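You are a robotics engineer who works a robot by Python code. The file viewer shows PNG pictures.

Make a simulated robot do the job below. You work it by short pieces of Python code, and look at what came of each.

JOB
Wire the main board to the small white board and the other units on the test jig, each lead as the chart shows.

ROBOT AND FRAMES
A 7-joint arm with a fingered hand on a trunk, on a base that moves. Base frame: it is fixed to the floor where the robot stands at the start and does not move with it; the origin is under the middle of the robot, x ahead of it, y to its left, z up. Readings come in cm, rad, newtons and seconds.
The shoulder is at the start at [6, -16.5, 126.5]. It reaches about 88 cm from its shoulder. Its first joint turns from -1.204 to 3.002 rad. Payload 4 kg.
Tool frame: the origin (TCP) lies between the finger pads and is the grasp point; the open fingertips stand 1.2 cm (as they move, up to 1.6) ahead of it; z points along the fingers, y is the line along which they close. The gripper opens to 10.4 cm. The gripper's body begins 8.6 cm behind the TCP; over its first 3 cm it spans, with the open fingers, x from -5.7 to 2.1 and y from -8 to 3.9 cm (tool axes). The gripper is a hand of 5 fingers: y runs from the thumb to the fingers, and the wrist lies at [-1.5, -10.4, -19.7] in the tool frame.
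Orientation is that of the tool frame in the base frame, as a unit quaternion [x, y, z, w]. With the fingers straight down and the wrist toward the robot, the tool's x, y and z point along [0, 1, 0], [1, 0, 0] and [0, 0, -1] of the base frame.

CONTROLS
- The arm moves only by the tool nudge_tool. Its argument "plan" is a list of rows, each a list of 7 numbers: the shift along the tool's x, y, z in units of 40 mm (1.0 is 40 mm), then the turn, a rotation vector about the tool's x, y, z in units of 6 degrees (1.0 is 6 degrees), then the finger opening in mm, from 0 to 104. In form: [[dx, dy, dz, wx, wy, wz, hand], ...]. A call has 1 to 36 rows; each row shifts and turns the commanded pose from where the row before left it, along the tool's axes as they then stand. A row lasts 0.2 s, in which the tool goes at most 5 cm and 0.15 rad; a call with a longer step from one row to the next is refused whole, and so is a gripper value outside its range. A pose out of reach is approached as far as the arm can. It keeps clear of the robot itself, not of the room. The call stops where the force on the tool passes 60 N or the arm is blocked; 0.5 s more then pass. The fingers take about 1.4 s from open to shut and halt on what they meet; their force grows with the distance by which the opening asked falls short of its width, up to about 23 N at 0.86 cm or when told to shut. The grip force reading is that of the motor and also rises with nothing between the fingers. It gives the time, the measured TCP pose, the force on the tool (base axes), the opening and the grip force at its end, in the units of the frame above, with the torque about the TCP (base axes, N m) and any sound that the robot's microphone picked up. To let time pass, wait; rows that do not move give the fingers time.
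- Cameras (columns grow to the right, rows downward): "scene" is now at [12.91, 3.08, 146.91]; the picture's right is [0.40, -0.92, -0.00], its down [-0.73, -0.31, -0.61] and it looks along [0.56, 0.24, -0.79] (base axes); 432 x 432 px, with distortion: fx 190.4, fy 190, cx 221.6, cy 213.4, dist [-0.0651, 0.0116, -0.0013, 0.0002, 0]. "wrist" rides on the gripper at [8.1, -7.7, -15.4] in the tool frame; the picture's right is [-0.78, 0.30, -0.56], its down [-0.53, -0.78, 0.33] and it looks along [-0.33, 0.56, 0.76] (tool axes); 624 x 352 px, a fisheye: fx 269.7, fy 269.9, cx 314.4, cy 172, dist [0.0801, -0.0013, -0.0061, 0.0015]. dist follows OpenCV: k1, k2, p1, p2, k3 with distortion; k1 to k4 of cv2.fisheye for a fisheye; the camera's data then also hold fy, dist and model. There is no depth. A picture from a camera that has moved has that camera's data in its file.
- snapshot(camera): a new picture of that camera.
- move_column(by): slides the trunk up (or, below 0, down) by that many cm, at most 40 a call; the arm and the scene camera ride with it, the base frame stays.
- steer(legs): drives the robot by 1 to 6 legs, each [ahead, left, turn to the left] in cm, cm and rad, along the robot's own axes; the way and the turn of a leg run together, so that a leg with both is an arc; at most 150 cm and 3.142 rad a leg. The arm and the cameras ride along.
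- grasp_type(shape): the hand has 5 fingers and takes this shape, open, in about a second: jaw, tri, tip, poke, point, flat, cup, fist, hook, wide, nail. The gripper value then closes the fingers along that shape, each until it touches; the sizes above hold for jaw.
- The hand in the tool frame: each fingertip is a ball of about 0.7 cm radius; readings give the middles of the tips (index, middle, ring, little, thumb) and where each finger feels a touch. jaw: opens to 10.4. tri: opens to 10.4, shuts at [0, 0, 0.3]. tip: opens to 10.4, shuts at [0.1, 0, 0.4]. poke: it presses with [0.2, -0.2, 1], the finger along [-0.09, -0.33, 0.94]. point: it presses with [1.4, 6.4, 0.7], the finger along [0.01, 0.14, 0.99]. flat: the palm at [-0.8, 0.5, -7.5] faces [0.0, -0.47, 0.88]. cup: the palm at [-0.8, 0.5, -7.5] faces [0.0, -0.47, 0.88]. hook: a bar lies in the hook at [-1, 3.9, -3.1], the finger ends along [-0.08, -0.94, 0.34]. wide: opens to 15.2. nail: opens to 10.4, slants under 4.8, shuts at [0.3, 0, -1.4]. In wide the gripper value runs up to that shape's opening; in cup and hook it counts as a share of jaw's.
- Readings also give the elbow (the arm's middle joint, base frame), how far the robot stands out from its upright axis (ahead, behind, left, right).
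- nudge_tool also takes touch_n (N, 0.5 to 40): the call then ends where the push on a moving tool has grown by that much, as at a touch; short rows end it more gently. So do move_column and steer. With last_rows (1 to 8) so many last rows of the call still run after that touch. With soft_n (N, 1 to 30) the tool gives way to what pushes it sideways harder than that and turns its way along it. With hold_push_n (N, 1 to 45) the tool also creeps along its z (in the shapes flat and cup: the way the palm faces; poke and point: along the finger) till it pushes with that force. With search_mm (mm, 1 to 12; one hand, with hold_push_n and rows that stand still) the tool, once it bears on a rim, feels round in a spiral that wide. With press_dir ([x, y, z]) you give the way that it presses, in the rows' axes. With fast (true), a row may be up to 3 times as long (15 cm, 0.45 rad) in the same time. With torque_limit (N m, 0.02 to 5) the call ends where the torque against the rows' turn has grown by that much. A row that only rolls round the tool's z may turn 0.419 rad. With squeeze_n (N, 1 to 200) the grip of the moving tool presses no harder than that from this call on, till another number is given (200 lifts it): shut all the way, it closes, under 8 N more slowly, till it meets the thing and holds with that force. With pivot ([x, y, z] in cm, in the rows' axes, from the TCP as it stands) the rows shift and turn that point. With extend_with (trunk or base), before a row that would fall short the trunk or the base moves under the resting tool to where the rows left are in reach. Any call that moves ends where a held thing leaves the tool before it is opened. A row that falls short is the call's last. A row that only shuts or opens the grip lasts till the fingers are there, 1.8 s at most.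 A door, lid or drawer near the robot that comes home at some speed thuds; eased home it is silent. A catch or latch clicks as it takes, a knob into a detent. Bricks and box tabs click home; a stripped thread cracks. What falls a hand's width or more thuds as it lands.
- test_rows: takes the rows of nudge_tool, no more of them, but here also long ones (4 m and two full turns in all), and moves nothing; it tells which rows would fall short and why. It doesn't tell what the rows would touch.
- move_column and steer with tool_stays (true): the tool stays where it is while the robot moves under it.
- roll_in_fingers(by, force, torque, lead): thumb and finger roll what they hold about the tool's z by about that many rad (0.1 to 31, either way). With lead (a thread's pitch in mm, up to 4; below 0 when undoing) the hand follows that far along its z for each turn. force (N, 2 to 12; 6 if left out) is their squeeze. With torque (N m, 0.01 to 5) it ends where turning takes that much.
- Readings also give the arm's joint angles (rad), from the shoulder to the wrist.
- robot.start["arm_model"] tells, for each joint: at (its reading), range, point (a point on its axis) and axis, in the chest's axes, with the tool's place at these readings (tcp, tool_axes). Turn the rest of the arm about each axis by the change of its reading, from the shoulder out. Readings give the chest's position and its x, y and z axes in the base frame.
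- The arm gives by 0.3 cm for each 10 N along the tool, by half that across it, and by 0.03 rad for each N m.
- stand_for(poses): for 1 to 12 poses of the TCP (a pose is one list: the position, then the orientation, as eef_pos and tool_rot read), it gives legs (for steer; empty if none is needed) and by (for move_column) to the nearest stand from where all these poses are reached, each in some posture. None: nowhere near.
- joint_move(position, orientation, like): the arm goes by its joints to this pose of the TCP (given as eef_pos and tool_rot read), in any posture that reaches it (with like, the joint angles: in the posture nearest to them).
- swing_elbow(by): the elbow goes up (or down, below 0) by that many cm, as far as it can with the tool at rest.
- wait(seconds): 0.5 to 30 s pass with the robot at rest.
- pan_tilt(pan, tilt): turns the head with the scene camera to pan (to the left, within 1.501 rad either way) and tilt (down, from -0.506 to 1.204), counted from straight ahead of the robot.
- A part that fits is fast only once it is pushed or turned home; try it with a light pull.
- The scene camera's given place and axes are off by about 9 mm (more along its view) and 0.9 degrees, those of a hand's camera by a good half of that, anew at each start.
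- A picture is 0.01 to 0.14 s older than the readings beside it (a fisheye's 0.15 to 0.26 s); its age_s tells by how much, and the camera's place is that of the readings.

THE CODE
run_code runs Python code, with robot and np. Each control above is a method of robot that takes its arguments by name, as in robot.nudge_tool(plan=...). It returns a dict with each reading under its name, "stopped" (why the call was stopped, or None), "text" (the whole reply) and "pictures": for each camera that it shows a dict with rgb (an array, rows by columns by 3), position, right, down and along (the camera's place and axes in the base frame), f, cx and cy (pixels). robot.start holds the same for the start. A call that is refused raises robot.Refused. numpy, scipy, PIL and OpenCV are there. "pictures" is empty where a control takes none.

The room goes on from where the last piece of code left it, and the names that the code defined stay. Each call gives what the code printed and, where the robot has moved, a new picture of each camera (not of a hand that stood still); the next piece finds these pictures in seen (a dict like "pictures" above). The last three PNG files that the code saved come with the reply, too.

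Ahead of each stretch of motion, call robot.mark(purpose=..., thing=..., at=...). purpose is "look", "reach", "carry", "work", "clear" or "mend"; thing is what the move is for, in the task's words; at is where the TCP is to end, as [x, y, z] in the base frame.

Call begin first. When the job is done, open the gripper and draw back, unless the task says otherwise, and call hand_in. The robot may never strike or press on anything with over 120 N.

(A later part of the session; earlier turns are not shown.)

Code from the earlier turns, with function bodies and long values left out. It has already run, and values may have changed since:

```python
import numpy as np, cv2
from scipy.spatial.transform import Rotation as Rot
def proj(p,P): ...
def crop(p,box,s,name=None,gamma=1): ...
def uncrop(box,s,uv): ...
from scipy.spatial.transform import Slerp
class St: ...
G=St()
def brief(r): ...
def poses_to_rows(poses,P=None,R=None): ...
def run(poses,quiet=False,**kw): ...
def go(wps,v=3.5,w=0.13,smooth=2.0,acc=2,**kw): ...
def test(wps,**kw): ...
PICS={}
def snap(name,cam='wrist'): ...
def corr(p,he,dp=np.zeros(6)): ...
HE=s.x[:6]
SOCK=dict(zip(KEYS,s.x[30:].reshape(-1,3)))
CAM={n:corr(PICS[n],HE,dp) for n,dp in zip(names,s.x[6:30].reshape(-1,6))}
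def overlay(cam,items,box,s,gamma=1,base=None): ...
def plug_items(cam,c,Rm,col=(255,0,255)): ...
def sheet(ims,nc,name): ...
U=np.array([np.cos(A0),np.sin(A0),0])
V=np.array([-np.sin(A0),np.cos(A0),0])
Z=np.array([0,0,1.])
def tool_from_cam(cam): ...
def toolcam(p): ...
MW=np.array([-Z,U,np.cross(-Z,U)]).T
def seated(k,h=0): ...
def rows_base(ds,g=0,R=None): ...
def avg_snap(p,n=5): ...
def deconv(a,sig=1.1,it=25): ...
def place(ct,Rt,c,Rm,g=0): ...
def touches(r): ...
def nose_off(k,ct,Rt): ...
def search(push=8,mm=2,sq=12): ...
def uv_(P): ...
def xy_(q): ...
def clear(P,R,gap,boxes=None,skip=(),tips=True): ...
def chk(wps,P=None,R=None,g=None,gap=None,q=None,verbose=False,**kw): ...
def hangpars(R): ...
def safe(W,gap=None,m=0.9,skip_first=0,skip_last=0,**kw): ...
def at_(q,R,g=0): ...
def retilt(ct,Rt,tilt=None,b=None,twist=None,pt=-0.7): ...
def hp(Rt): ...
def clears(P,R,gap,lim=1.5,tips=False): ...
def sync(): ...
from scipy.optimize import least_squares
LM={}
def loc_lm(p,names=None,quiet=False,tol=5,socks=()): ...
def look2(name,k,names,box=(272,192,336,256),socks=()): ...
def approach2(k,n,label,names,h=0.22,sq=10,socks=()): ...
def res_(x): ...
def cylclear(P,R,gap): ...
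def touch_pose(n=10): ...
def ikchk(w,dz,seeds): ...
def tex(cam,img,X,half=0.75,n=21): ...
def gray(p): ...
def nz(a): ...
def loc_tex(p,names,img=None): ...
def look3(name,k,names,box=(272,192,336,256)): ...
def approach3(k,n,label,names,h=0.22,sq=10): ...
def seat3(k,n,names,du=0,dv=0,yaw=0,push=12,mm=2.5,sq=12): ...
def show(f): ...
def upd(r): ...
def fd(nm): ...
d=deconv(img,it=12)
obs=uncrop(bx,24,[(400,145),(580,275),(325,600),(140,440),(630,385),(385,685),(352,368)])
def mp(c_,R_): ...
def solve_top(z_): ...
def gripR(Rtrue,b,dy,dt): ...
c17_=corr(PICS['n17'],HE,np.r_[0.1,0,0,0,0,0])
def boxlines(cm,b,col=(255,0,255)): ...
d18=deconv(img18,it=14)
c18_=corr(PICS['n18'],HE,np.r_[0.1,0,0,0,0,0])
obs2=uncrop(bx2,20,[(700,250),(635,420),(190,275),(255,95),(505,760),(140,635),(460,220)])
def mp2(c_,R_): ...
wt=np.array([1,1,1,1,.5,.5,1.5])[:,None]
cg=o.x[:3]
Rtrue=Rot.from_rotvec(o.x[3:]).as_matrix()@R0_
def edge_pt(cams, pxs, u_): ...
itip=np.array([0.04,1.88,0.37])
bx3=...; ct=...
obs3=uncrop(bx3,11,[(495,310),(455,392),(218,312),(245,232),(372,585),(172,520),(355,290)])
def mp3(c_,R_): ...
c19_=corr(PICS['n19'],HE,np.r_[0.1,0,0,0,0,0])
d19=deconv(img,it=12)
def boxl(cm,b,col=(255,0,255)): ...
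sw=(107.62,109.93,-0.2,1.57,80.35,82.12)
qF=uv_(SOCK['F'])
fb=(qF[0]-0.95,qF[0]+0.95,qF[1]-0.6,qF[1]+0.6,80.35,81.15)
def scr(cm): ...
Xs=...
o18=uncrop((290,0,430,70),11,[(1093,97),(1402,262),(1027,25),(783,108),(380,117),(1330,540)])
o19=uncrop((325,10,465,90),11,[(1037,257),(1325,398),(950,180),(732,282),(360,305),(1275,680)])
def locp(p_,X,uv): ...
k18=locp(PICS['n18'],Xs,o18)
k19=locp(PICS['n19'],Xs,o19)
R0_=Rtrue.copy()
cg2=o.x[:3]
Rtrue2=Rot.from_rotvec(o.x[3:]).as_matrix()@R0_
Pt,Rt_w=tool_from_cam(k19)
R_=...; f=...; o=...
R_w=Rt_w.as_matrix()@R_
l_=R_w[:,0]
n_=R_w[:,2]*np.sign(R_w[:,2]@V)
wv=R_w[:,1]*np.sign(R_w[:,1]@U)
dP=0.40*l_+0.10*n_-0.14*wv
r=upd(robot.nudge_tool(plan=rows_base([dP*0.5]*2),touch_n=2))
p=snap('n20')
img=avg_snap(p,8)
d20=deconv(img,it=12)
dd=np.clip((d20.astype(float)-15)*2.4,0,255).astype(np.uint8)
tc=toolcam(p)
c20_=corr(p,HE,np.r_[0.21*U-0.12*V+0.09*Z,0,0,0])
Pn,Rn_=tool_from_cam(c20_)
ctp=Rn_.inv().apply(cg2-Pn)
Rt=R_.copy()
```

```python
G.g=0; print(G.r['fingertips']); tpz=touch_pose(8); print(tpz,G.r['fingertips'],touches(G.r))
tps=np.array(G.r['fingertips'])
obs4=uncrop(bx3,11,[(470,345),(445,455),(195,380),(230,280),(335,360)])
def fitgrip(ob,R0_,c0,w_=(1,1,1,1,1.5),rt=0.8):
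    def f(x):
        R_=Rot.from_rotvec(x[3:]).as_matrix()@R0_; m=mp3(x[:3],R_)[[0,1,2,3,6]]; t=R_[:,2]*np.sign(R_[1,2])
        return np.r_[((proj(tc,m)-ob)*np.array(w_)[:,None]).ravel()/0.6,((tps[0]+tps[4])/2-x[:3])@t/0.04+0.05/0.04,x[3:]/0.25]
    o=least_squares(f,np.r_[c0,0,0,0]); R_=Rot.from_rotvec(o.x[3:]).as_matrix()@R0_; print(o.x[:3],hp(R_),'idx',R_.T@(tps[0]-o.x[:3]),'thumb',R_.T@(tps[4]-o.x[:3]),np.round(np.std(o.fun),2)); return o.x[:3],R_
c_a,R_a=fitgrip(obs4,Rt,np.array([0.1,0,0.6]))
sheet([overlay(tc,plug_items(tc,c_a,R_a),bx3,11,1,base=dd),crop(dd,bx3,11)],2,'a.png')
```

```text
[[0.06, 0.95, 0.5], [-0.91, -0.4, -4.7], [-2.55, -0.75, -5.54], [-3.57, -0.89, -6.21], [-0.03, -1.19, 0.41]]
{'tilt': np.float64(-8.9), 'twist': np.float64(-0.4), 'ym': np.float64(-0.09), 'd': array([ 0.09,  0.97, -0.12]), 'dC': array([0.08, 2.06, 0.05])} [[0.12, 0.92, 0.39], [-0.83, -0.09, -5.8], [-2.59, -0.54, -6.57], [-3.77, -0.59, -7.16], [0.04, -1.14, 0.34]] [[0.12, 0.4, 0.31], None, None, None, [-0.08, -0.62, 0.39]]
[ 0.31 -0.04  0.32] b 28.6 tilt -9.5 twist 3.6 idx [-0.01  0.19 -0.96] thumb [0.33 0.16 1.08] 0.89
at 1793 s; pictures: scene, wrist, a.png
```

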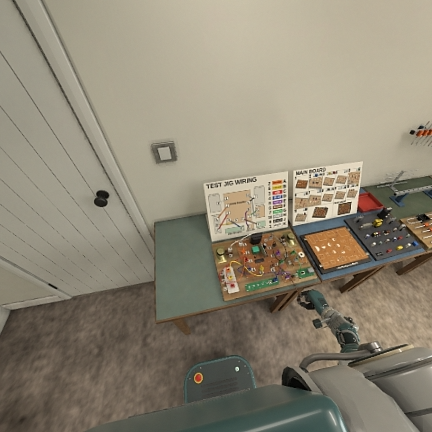

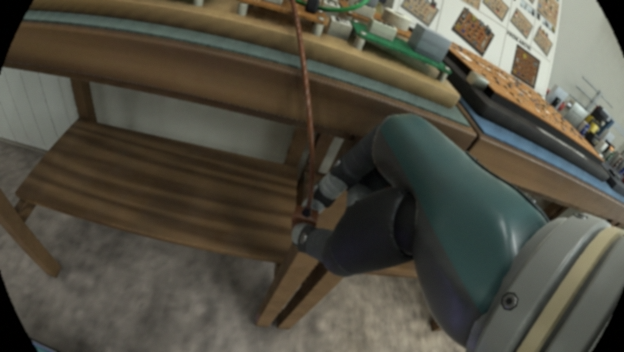

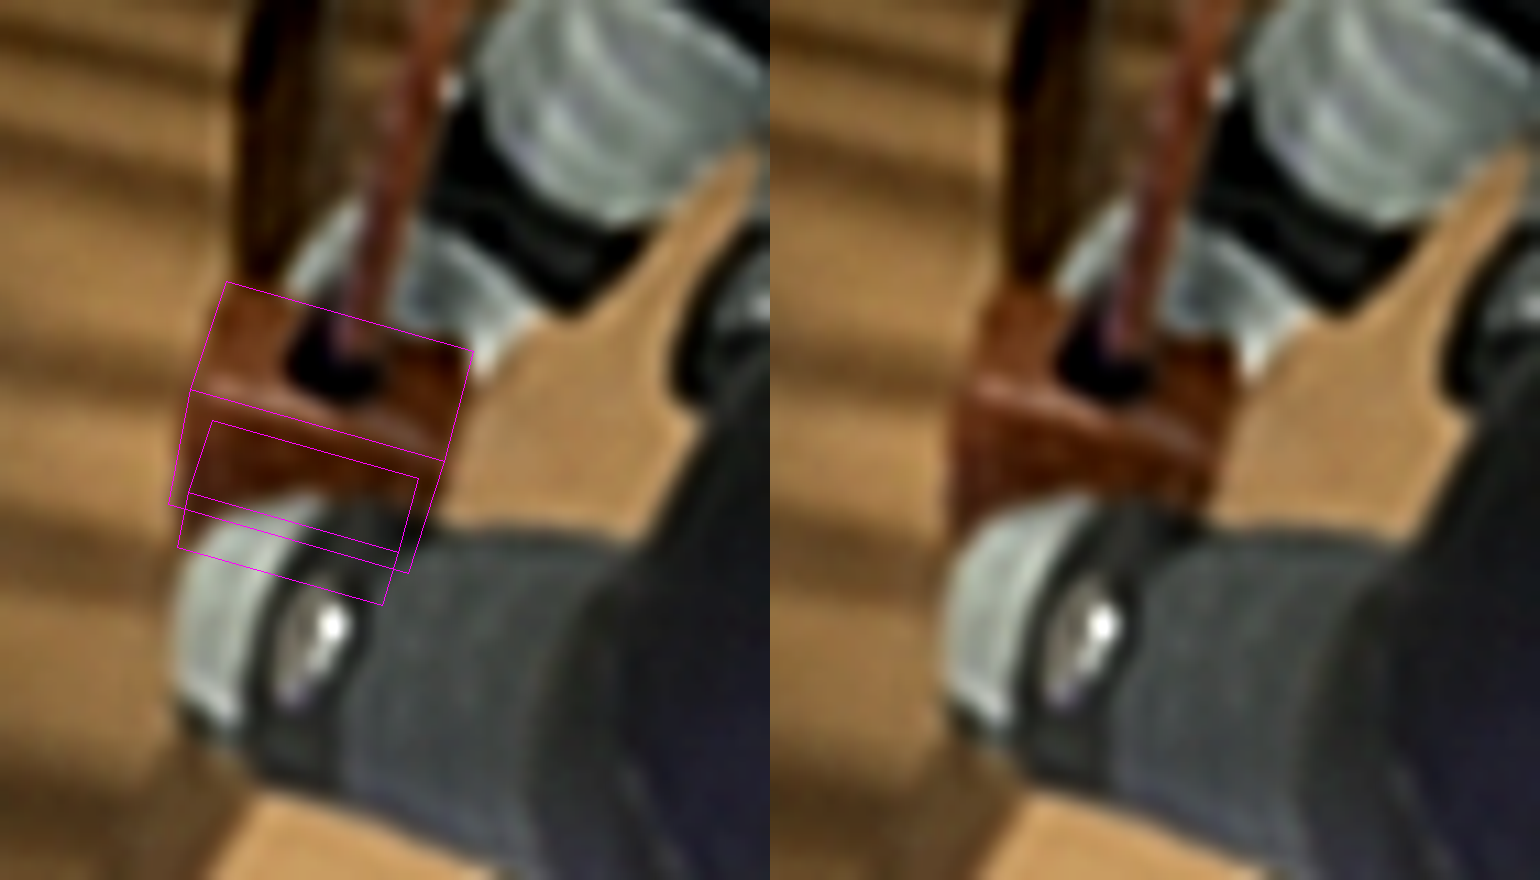

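```python
sync(); k='F'
robot.mark(purpose="carry",thing="brown lead, free plug, to socket F",at=(SOCK['F']+2.2*Z).tolist())
r=go([(G.P-2.2*V+1.0*Z,G.R,0)],v=1.2,acc=1,squeeze_n=8); print(r['fingertips'])
tpz=touch_pose(8); print(tpz,G.r['fingertips'],touches(G.r)); tps=np.array(G.r['fingertips'])
p=snap('tmp'); p=snap('n21'); img=avg_snap(p,8); d21=deconv(img,it=12); dd=np.clip((d21.astype(float)-15)*2.2,0,255).astype(np.uint8); tc=toolcam(p)
sheet([overlay(tc,plug_items(tc,c_a,R_a),bx3,11,1,base=dd),crop(dd,bx3,11)],2,'a.png')
```

```text
t 1794.8 | eef_pos [103.79, -4.56, 70.47] | tool_rot [0.074, 0.972, 0.144, -0.169] | wrist_force [-0.3, 0.3, -0.4] | wrist_torque [-0.02, -0.01, 0.02] | finger_gap 0.39 | grip_force 7.9 | joint angles [-0.209, 0.415, 0.387, 0.684, -0.988, 0.782, 1.424] | elbow [91.85, -33.49, 109.34]
   >> None ['touch: [[0.16, 0.34, 0.27], -, -, -, [0.1, -0.62, 0.44]]', "joints allow a turn about the tool's z of: [3.142, -0.175]"]
   err [0.13 0.22 0.18] [0. 0. 0.]
[[0.12, 0.92, 0.39], [-0.83, -0.09, -5.8], [-2.5, -0.41, -6.47], [-3.77, -0.59, -7.16], [0.07, -1.09, 0.3]]
{'tilt': np.float64(-15.8), 'twist': np.float64(-4.9), 'ym': np.float64(-0.01), 'd': array([ 0.13,  0.99, -0.09]), 'dC': array([0.05, 1.93, 0.17])} [[0.02, 0.92, 0.4], [-0.83, -0.09, -5.8], [-2.5, -0.41, -6.47], [-3.77, -0.59, -7.16], [0.07, -1.07, 0.25]] [[0.24, 0.49, 0.27], None, None, None, [0.1, -0.49, 0.4]]
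at 1799 s; pictures: scene, wrist, a.png
```

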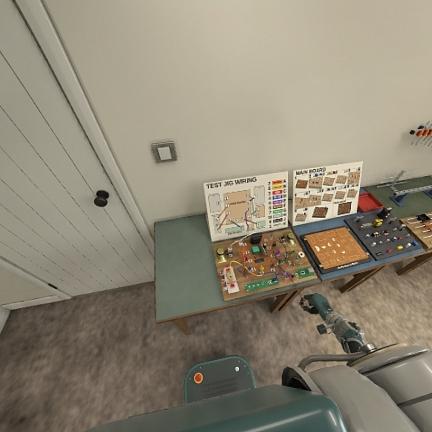

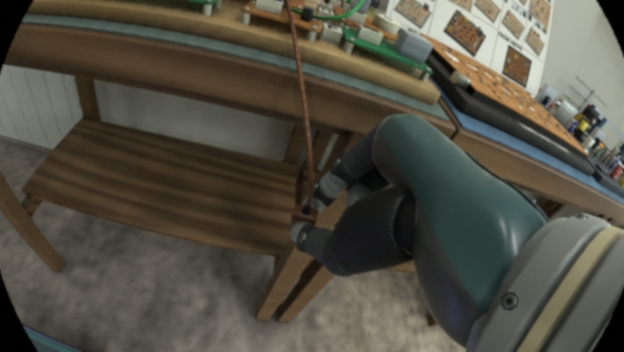

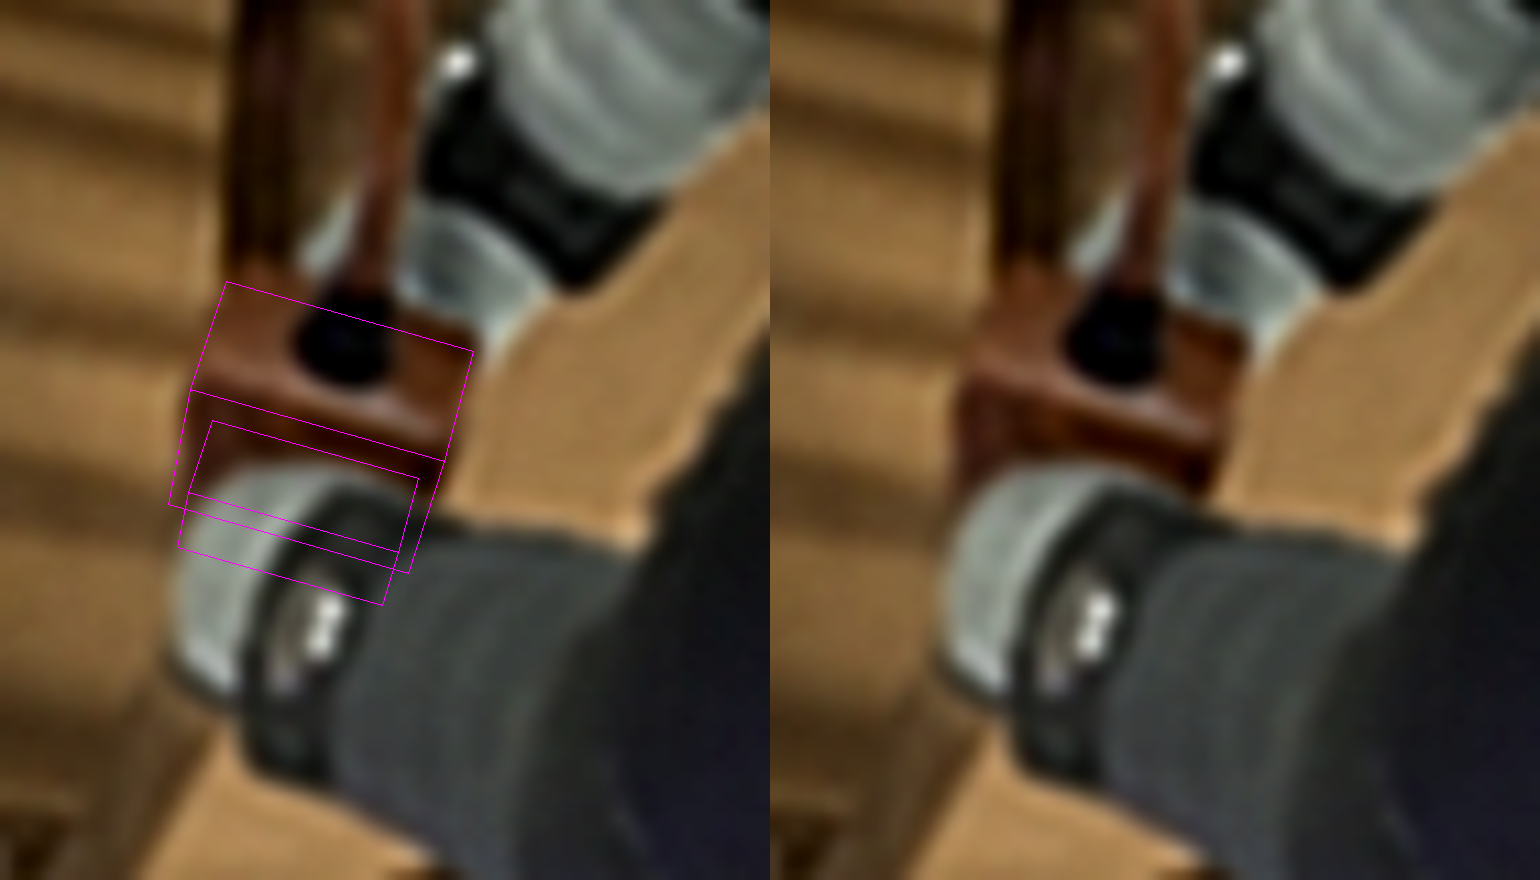

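```python
obs5=uncrop(bx3,11,[(478,335),(447,442),(192,355),(232,262),(345,335)])
c_b,R_b=fitgrip(obs5,retilt(c_a,R_a,tilt=-12,twist=1)[1],c_a)
ct=c_b.copy(); ct,Rt=retilt(c_b,R_b,tilt=-12,twist=1.5); print(ct,hp(Rt))
sheet([overlay(tc,plug_items(tc,c_,R_),bx3,11,1,base=dd) for c_,R_ in ((c_b,R_b),(ct,Rt))],2,'a.png')
sync(); hv=place(ct,Rt,seated(k,0.71+0.8),MW); RA=hv[1]; print(clears(*place(ct,Rt,seated(k,-0.2),MW)[:2],8,lim=1.6,tips=False),uv_(G.P+G.R.apply(ct)))
sl=Slerp([0,1],Rot.concatenate([G.R,RA]))
W=[at_([104.6,-9.8,76],sl(0.15)),at_([105.6,-8.8,83],sl(0.5)),at_([106,-5,86.3],sl(0.9)),at_([105.6,-1.6,85.8],RA)]
ps=safe(W,gap=7,v=2.2,acc=3,m=0.8,smooth=2); chk(W,gap=7,v=2.2); t=test(W+[hv,place(ct,Rt,seated(k,-0.4),MW)]); print(t[:200])
```

```text
[0.38 0.02 0.24] b 27.3 tilt -12.4 twist 1.8 idx [ 0.11  0.28 -0.94] thumb [0.38 0.24 1.04] 0.5
[0.38 0.02 0.24] b 27.3 tilt -12.0 twist 1.5
{'mains': (1.08, [0.0, -2.2, -1.2]), 'switch': (0.8, [-2.5, -0.1, -3.7]), 'SF': (1.2, [0.0, -2.2, -1.2])} [103.05  -9.28  70.39]
rows 13 clear [2.31, 2.39, 2.53, 2.74, 3.12, 3.46, 4.3, 5.24, 5.14, 4.28, 3.62, 3.27, 3.21] every row is in reach OK
rows 12 clear [2.33, 2.45, 2.62, 3.01, 3.3, 3.85, 4.77, 5.43, 4.71, 3.88, 3.31, 3.21] min (2.33, 'slab', [0.6, 2.9, -3.4]) arm (17.4, 'slab') ik 0.0 margin 0.66 q [-0.28  0.77  0.18  1.07 -1.06  0.85  2.01]
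every row is in reach
fingertips at the last pose, as now bent (base frame): [[105.0, 6.5, 81.3], [108.8, 4.4, 86.0], [110.5, 4.3, 85.9], [111.9, 4.1, 85.8], [105.1, 4.6, 81.0]]
at 1799 s; pictures: scene, wrist, a.png
```

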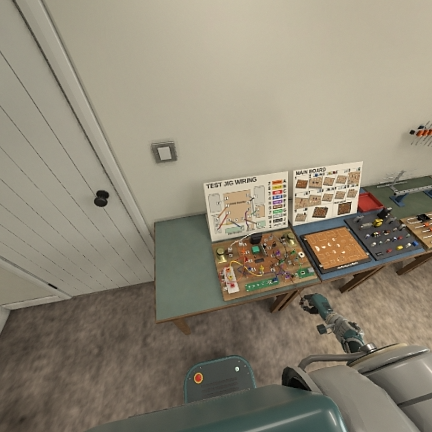

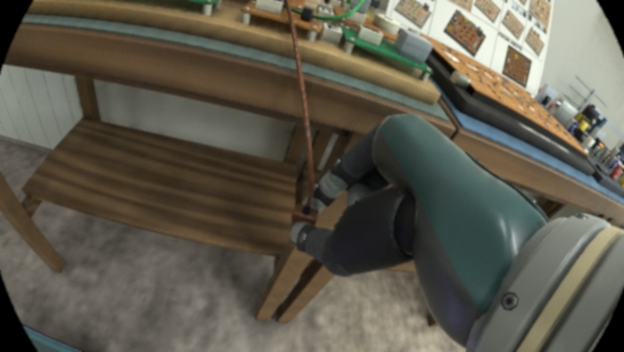

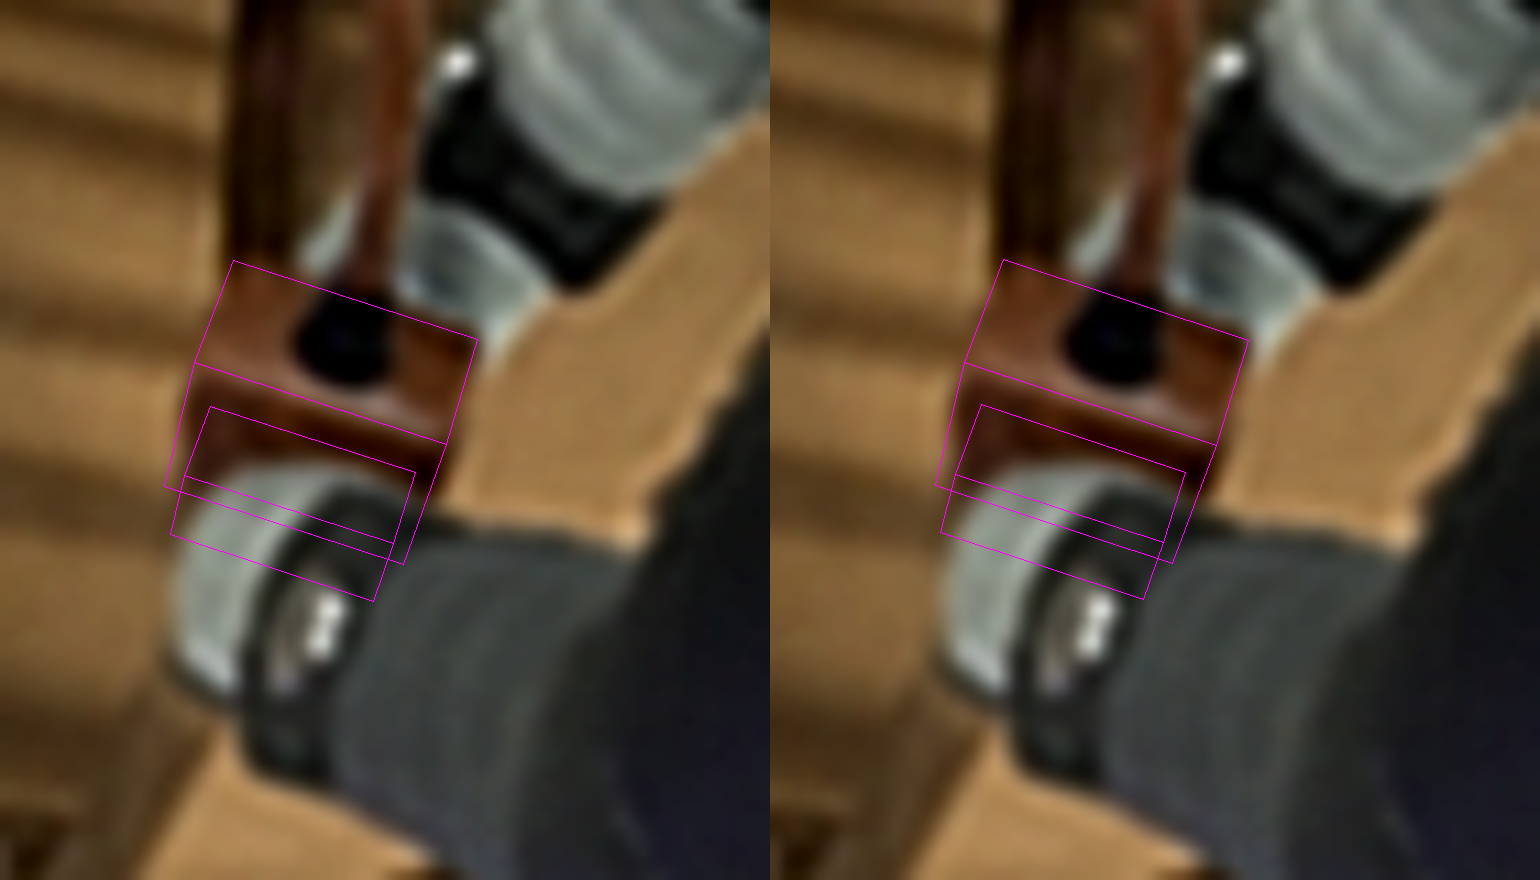

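```python
r=run(ps,touch_n=5,squeeze_n=8); print(r['fingertips']); sync()
p=snap('tmp'); p=snap('n22'); s=snap('sn22','scene'); img=avg_snap(p,6); d22=deconv(img,it=10); tc=toolcam(p)
sheet([crop(d22,(190,110,410,310),4,gamma=0.75),crop(s,(260,230,340,310),10,gamma=0.7)],2,'a.png')
sheet([overlay(tc,plug_items(tc,ct,Rt),bx3,11,0.7,base=d22),crop(d22,bx3,11,gamma=0.7)],2,'b.png')
```

```text
t 1807.7 | eef_pos [105.95, 3.32, 85.86] | tool_rot [-0.034, 0.966, 0.098, -0.236] | wrist_force [0.5, 0.9, -0.3] | wrist_torque [-0.02, 0.0, 0.01] | finger_gap 0.6 | grip_force 7.9 | joint angles [-0.298, 0.771, 0.175, 1.101, -1.049, 0.827, 2.012] | elbow [101.4, -34.01, 116.48]
   >> None ['touch: [[0.09, 0.45, 0.19], -, -, -, [0.03, -0.66, 0.41]]', "joints allow a turn about the tool's z of: [0.524, -0.698]"]
   err [-0.06 -0.02  0.02] [-0.14  0.07 -0.01]
[[0.02, 0.92, 0.4], [-0.83, -0.09, -5.8], [-2.5, -0.41, -6.47], [-3.77, -0.59, -7.16], [0.15, -1.11, 0.3]]
at 1808 s; pictures: scene, wrist, a.png, b.png
```

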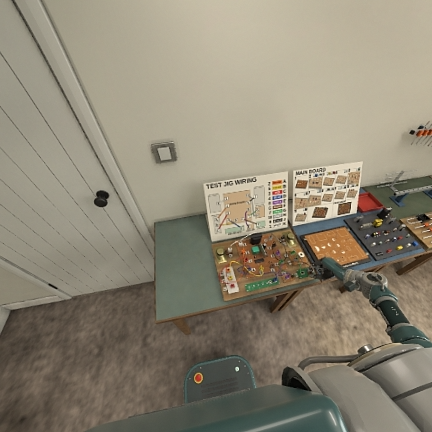

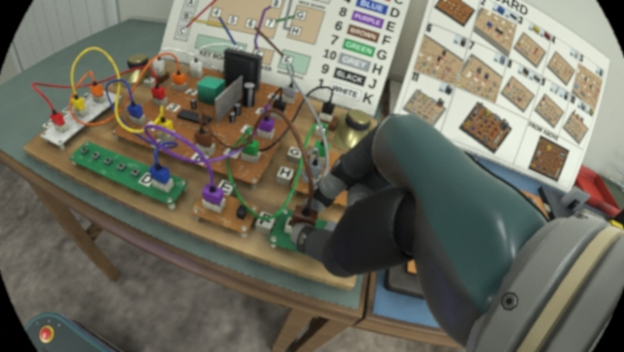

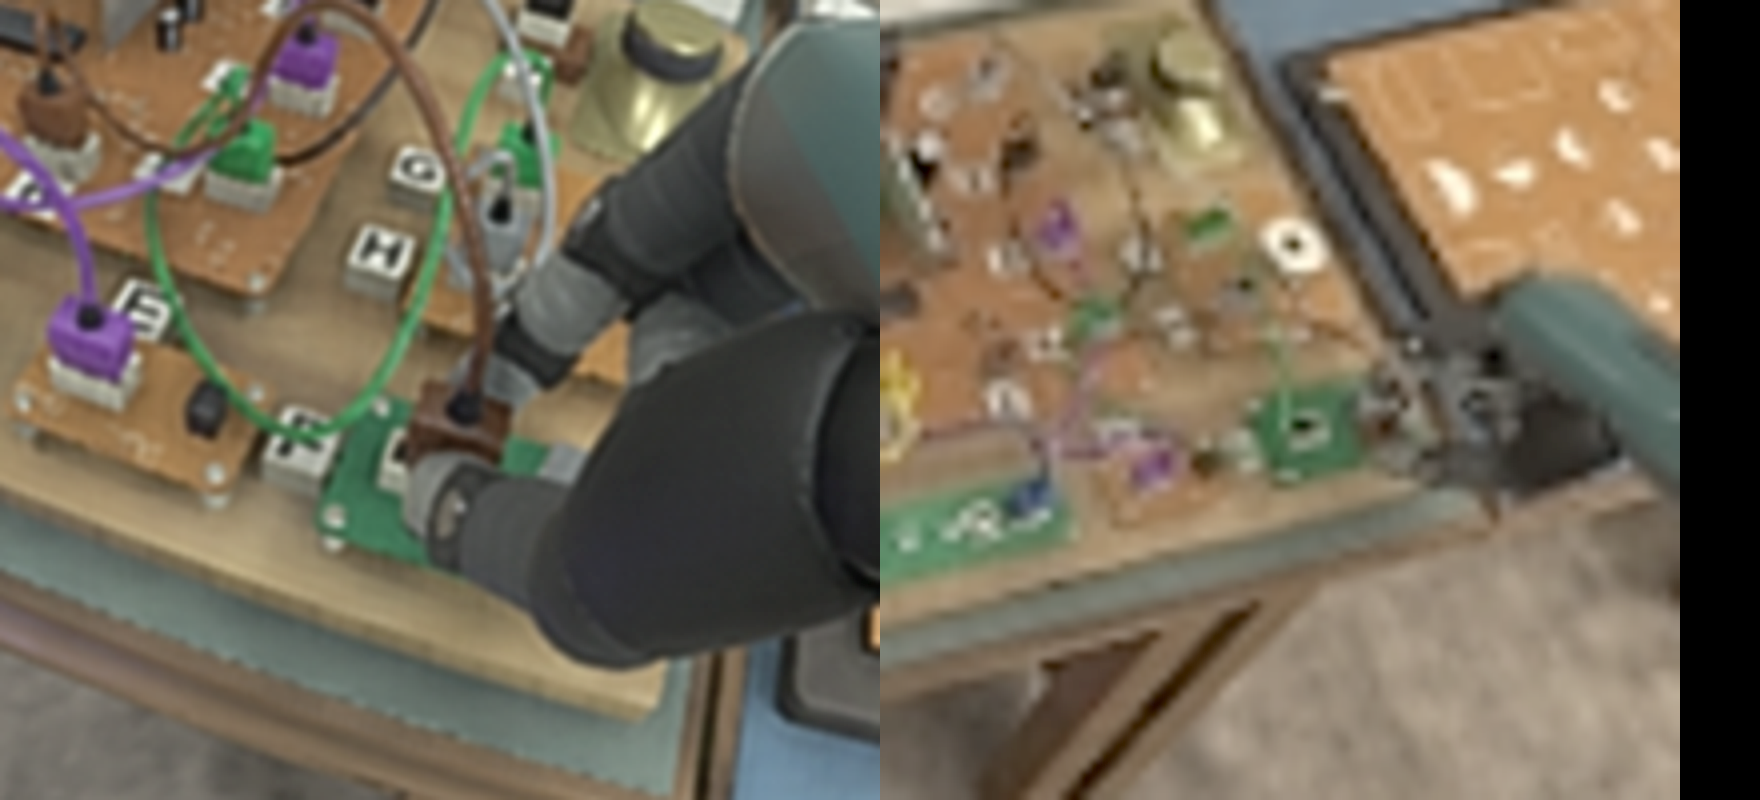

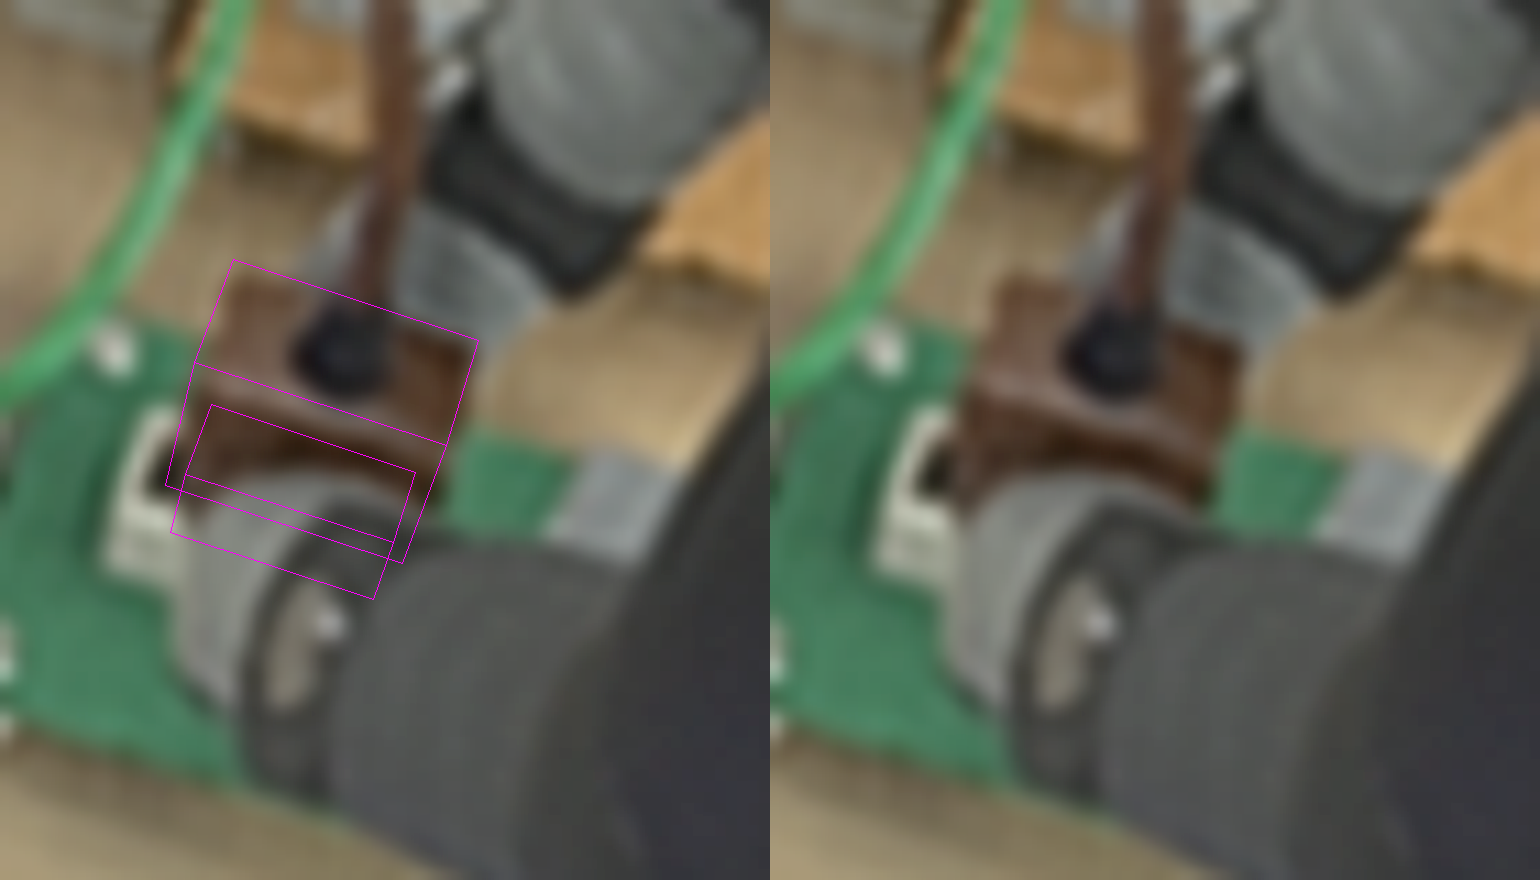

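```python
tps=np.array(G.r['fingertips']); obs6=uncrop(bx3,11,[(478,345),(447,452),(195,372),(230,272),(342,352)])
ct,Rt=fitgrip(obs6,Rt,ct); ct,Rt=retilt(ct,Rt,tilt=-11.5,twist=1.5)
LF=['rFL','kFR','mFR','sBL','sFL']; PICS['_cur']=p; cam=loc_lm(p,LF); CAM['n22']=cam; G.P,G.R=tool_from_cam(cam); print(nose_off(k,ct,Rt))
hv=place(ct,Rt,seated(k,0.71+0.7),MW); W=[at_([105.2,0.2,84.3],hv[1]),hv]; ps=safe(W,gap=7,v=1.1,acc=2,m=0.8,smooth=1.0)
if ps:
    r=run(ps,touch_n=4); print(r['fingertips']); p=snap('tmp'); p=look2('n23',k,LF,box=(268,188,340,260))
```

```text
[ 0.35 -0.02  0.27] b 27.1 tilt -9.5 twist 2.8 idx [ 0.11  0.28 -0.96] thumb [0.3  0.11 1.06] 0.64
loc d [ 0.09 -0.   -0.06] {'rFL': 0.7, 'kFR': 0.2, 'mFR': 0.2, 'sBL': 0.2, 'sFL': 0.2}
[ 0.49 -2.36  3.19]
rows 6 clear [3.11, 2.68, 2.1, 1.64, 1.01, 0.79] every row is in reach NOT RUN
at 1808 s; pictures: scene, wrist
```

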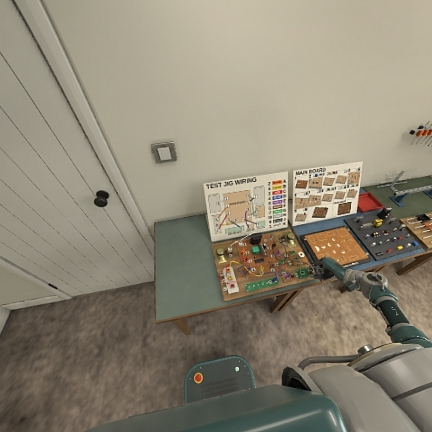

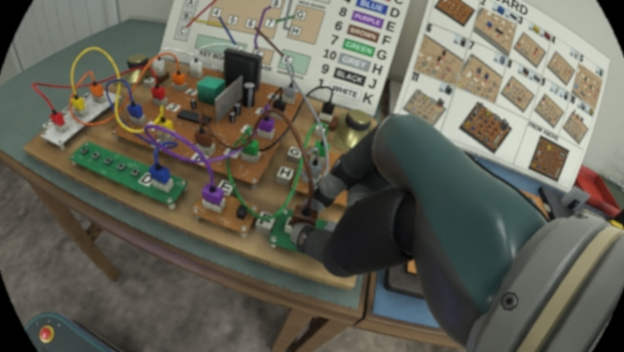

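```python
print(clears(hv[0],hv[1],7,lim=2,tips=True))
ps=safe(W,gap=7,v=1.1,acc=2,m=0.7,smooth=1.0)
if ps:
    r=run(ps,touch_n=4); print(r['fingertips']); p=snap('tmp'); p=look2('n23',k,LF,box=(268,188,340,260))
```

```text
{'mains': (1.58, [0.0, -1.2, 0.4]), 'switch': (1.31, [0.0, -1.4, -0.0]), 'SF': (0.79, [0.0, -1.2, 0.4])}
rows 6 clear [3.11, 2.68, 2.1, 1.64, 1.01, 0.79] every row is in reach OK
t 1810.0 | eef_pos [105.21, 5.8, 83.23] | tool_rot [-0.032, 0.966, 0.096, -0.237] | wrist_force [0.6, 0.0, 0.5] | wrist_torque [0.01, 0.01, 0.01] | finger_gap 0.6 | grip_force 8.3 | joint angles [-0.145, 0.735, 0.094, 0.949, -1.075, 0.846, 1.965] | elbow [100.33, -30.45, 114.91]
   >> None ['touch: [[0.08, 0.41, 0.28], -, -, -, [-0.05, -0.62, 0.38]]', "joints allow a turn about the tool's z of: [0.349, -0.524]"]
   err [-0.17  0.12 -0.11] [ 0.07  0.29 -0.15]
[[0.02, 0.92, 0.4], [-0.83, -0.09, -5.8], [-2.5, -0.41, -6.47], [-3.77, -0.59, -7.16], [0.15, -1.11, 0.3]]
loc d [ 0.18  0.01 -0.01] {'rFL': 0.1, 'kFR': 0.2, 'mFR': 0.5, 'sBL': 0.2, 'sFL': 0.2}
nose [0.03 0.05 0.67] pinch over socket [0.29 0.02 1.84]
at 1810 s; pictures: scene, wrist, a.png
```

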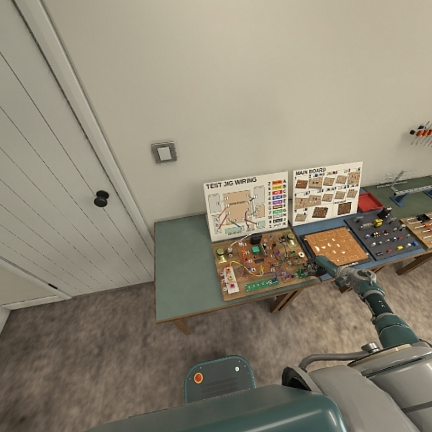

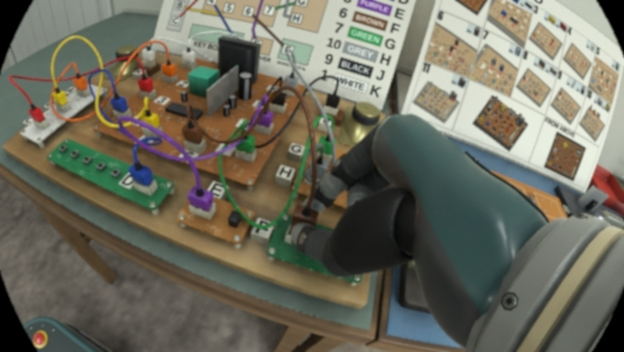

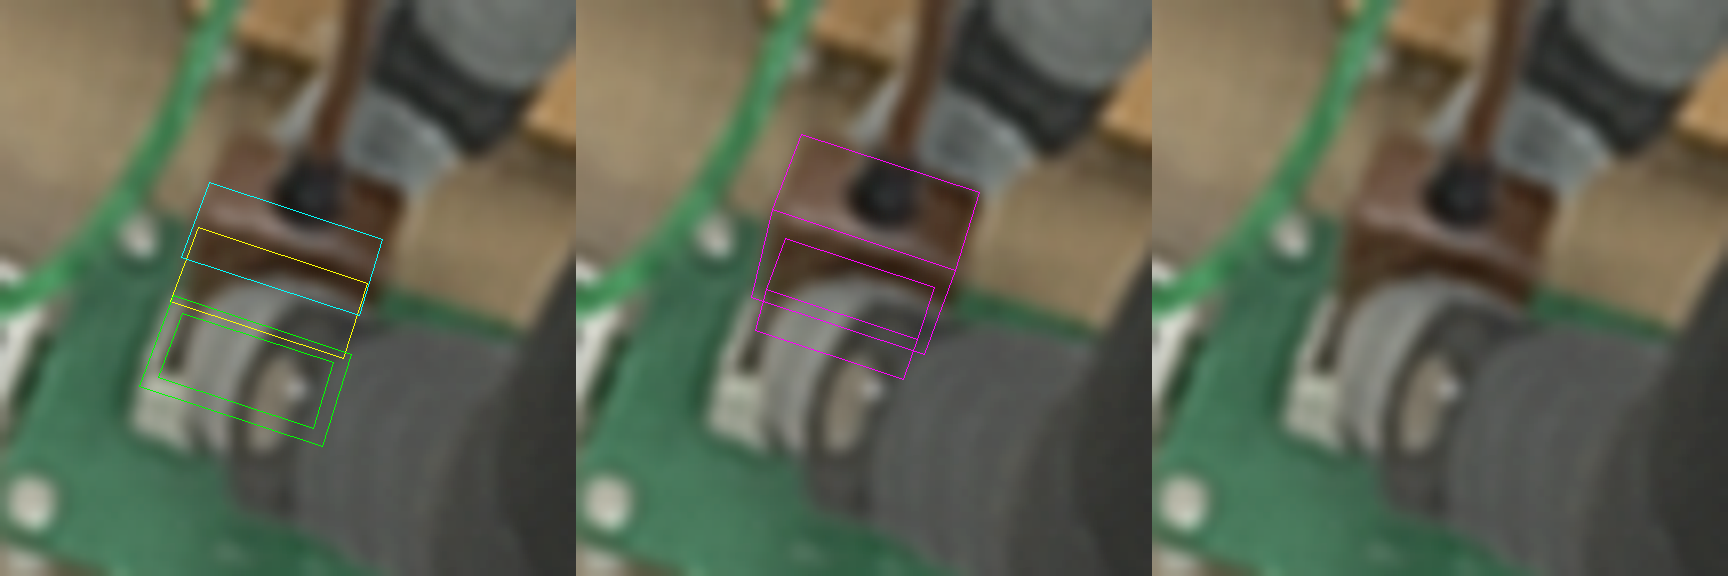

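```python
p=approach2(k,'n24',"brown lead, plug into socket F",LF,sq=9)
```

```text
t 1810.8 | eef_pos [105.26, 5.61, 82.76] | tool_rot [-0.032, 0.968, 0.093, -0.233] | wrist_force [0.0, -0.4, -0.2] | wrist_torque [-0.01, 0.01, -0.01] | finger_gap 0.46 | grip_force 9.4 | joint angles [-0.14, 0.728, 0.091, 0.934, -1.077, 0.845, 1.951] | elbow [100.27, -30.42, 114.76]
   >> None ['touch: [[0.1, 0.36, 0.28], -, -, -, [0.01, -0.63, 0.38]]', "joints allow a turn about the tool's z of: [0.349, -0.524]"]
   err [-0.12 -0.07 -0.1 ] [-0.26 -0.22 -0.12]
[[0.02, 0.92, 0.4], [-0.83, -0.09, -5.8], [-2.5, -0.41, -6.47], [-3.77, -0.59, -7.16], [0.15, -1.11, 0.3]]
loc d [0.04 0.   0.08] {'rFL': 0.2, 'kFR': 0.2, 'mFR': 0.4, 'sBL': 0.5, 'sFL': 0.2}
nose [ 0.01 -0.1   0.21] pinch over socket [ 0.23 -0.16  1.4 ]
at 1811 s; pictures: scene, wrist, a.png
```

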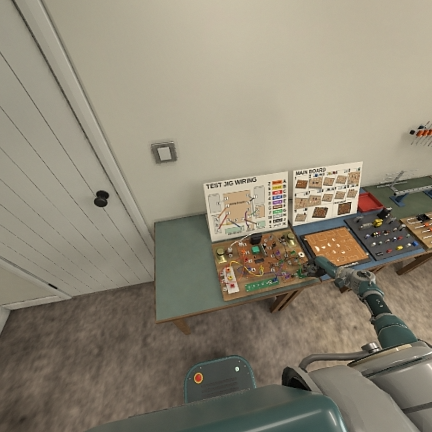

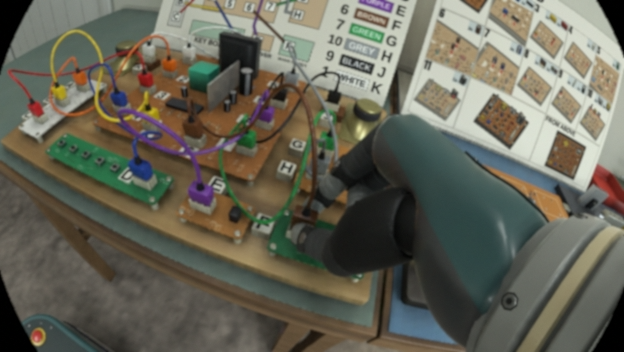

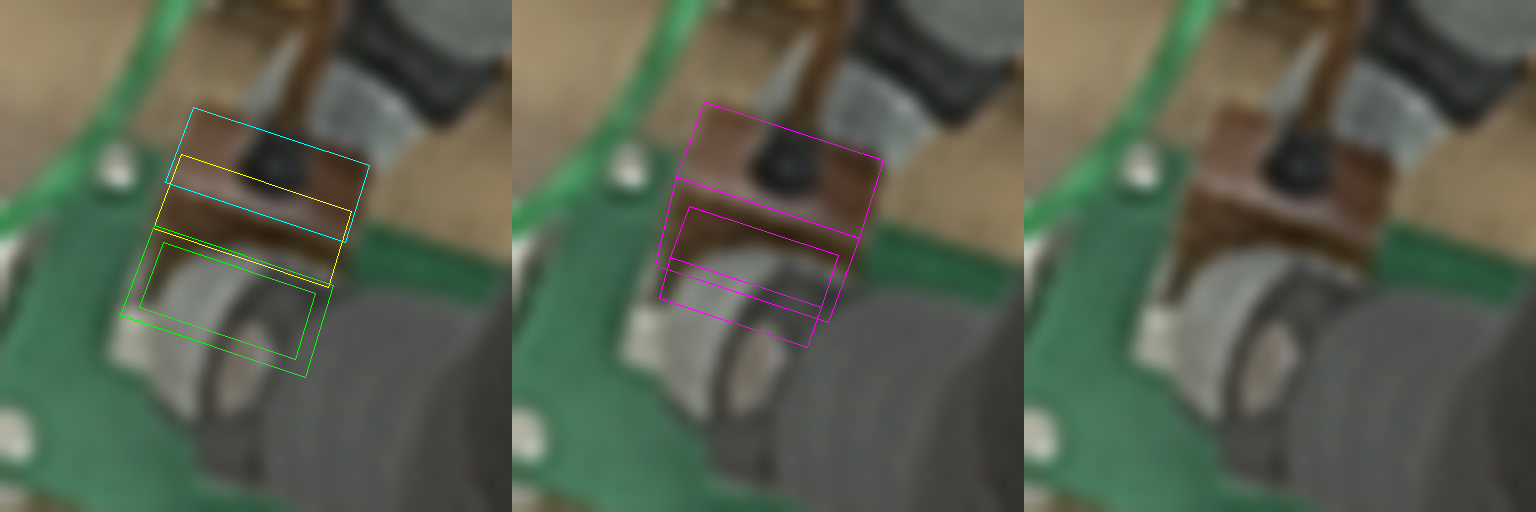

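```python
sync(); P0,R0_=G.P.copy(),G.R; P1=P0+0.08*V; ps=[(P1-0.03*Z,R0_,0)]+[(P1-(0.03+0.08*i)*Z,R0_,0) for i in range(1,13)]
r=upd(robot.nudge_tool(plan=poses_to_rows(ps),touch_n=2.5)); brief(r); print(r['fingertips'])
p=snap('tmp'); p=look2('n25',k,LF)
```

```text
t 1812.8 | eef_pos [105.39, 5.74, 82.53] | tool_rot [-0.034, 0.967, 0.093, -0.233] | wrist_force [-0.5, -1.7, 1.2] | wrist_torque [0.02, 0.03, -0.03] | finger_gap 0.46 | grip_force 9.1 | joint angles [-0.122, 0.724, 0.084, 0.911, -1.077, 0.852, 1.939] | elbow [100.03, -30.0, 114.56]
   >> stopped in row 8: the force on the tool changed by as much as was asked; the commanded pose now lies on the row's line, as far along as the tool got ['touch: [[0.09, 0.4, 0.32], -, -, -, [0.16, -0.61, 0.4]]', "joints allow a turn about the tool's z of: [0.524, -0.349]", "stopped in row 8: the force on the tool changed by as much as was asked; the commanded pose now lies on the row's line, as far along as the tool got"]
[[0.02, 0.92, 0.4], [-0.83, -0.09, -5.8], [-2.5, -0.41, -6.47], [-3.77, -0.59, -7.16], [0.15, -1.11, 0.3]]
loc d [ 0.06  0.04 -0.05] {'rFL': 0.1, 'kFR': 0.2, 'sFL': 0.1}
nose [ 0.08  0.03 -0.16] pinch over socket [0.22 0.   1.03]
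at 1813 s; pictures: scene, wrist, a.png
```

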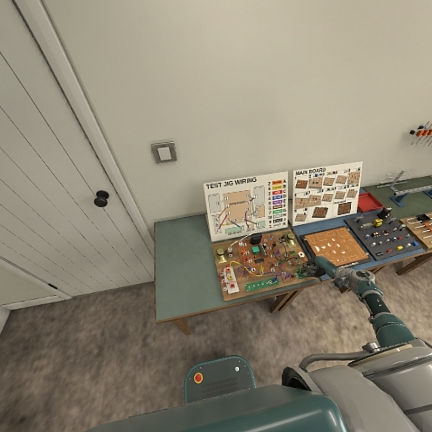

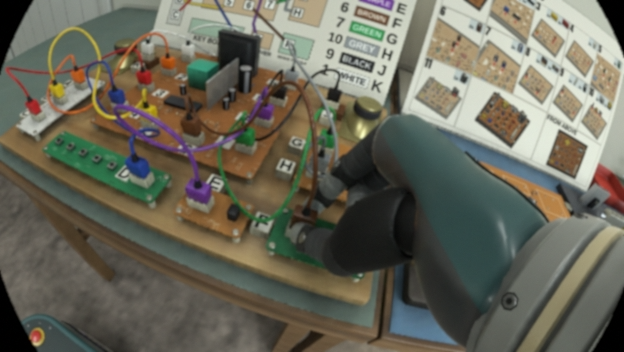

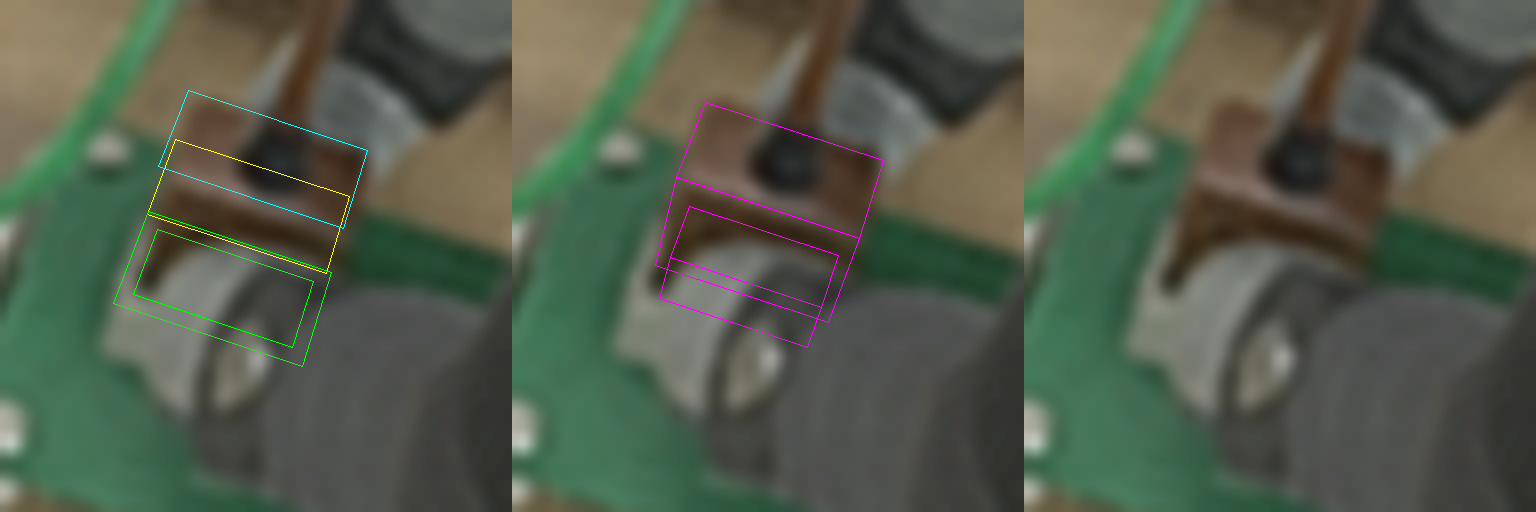

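```python
sync(); P0,R0_=G.P.copy(),G.R; P1=P0-0.08*V-0.07*U; ps=[(P1+0.02*Z,R0_,0)]+[(P1-0.08*i*Z,R0_,0) for i in range(1,8)]
r=upd(robot.nudge_tool(plan=poses_to_rows(ps),touch_n=2.5,squeeze_n=11)); brief(r)
if 'snap' not in r['text']: r=search(11,2,11)
p=snap('tmp'); p=look2('n26',k,LF)
```

```text
t 1814.3 | eef_pos [105.38, 5.76, 82.47] | tool_rot [-0.033, 0.967, 0.094, -0.233] | wrist_force [-0.1, -0.3, 0.8] | wrist_torque [0.02, 0.02, -0.01] | finger_gap 0.41 | grip_force 11.5 | joint angles [-0.127, 0.724, 0.086, 0.915, -1.075, 0.85, 1.937] | elbow [100.14, -29.98, 114.6]
   >> stopped in row 5: the force on the tool changed by as much as was asked; the commanded pose now lies on the row's line, as far along as the tool got ['touch: [[0.19, 0.35, 0.44], -, -, -, [0.1, -0.49, 0.4]]', "joints allow a turn about the tool's z of: [0.524, -0.349]", "stopped in row 5: the force on the tool changed by as much as was asked; the commanded pose now lies on the row's line, as far along as the tool got"]
SOUND 1818.4 ['heard: snap']
t 1818.4 | eef_pos [105.33, 5.61, 81.73] | tool_rot [-0.03, 0.964, 0.094, -0.247] | wrist_force [-0.2, -1.0, 4.0] | wrist_torque [0.0, -0.02, 0.0] | finger_gap 0.5 | grip_force 10.7 | joint angles [-0.073, 0.71, 0.073, 0.824, -1.056, 0.897, 1.899] | elbow [99.83, -28.64, 114.35]
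   >> stopped in row 6: it sank and bears again, or is held from two sides; the commanded pose is now the measured one ['mean force: [1.11, -0.5, 6.47]', 'touch: [[0.34, 0.52, 0.35], -, -, -, [0.19, -0.5, 0.34]]', "joints allow a turn about the tool's z of: [0.524, -0.349]", 'the tool went since the first touch: [0.02, 0.04, -0.68]', 'heard: snap', 'stopped in row 6: it sank and bears again, or is held from two sides; the commanded pose is now the measured one']
[[0.21, 0.85, 0.44], [-0.83, -0.09, -5.8], [-2.5, -0.41, -6.47], [-3.77, -0.59, -7.16], [0.18, -1.06, 0.34]]
loc d [0.15 0.05 0.03] {'kFR': 0.2, 'sBL': 0.2, 'sFL': 0.0}
nose [ 0.03  0.03 -0.94] pinch over socket [0.1  0.1  0.35]
at 1818 s; pictures: scene, wrist, a.png
```

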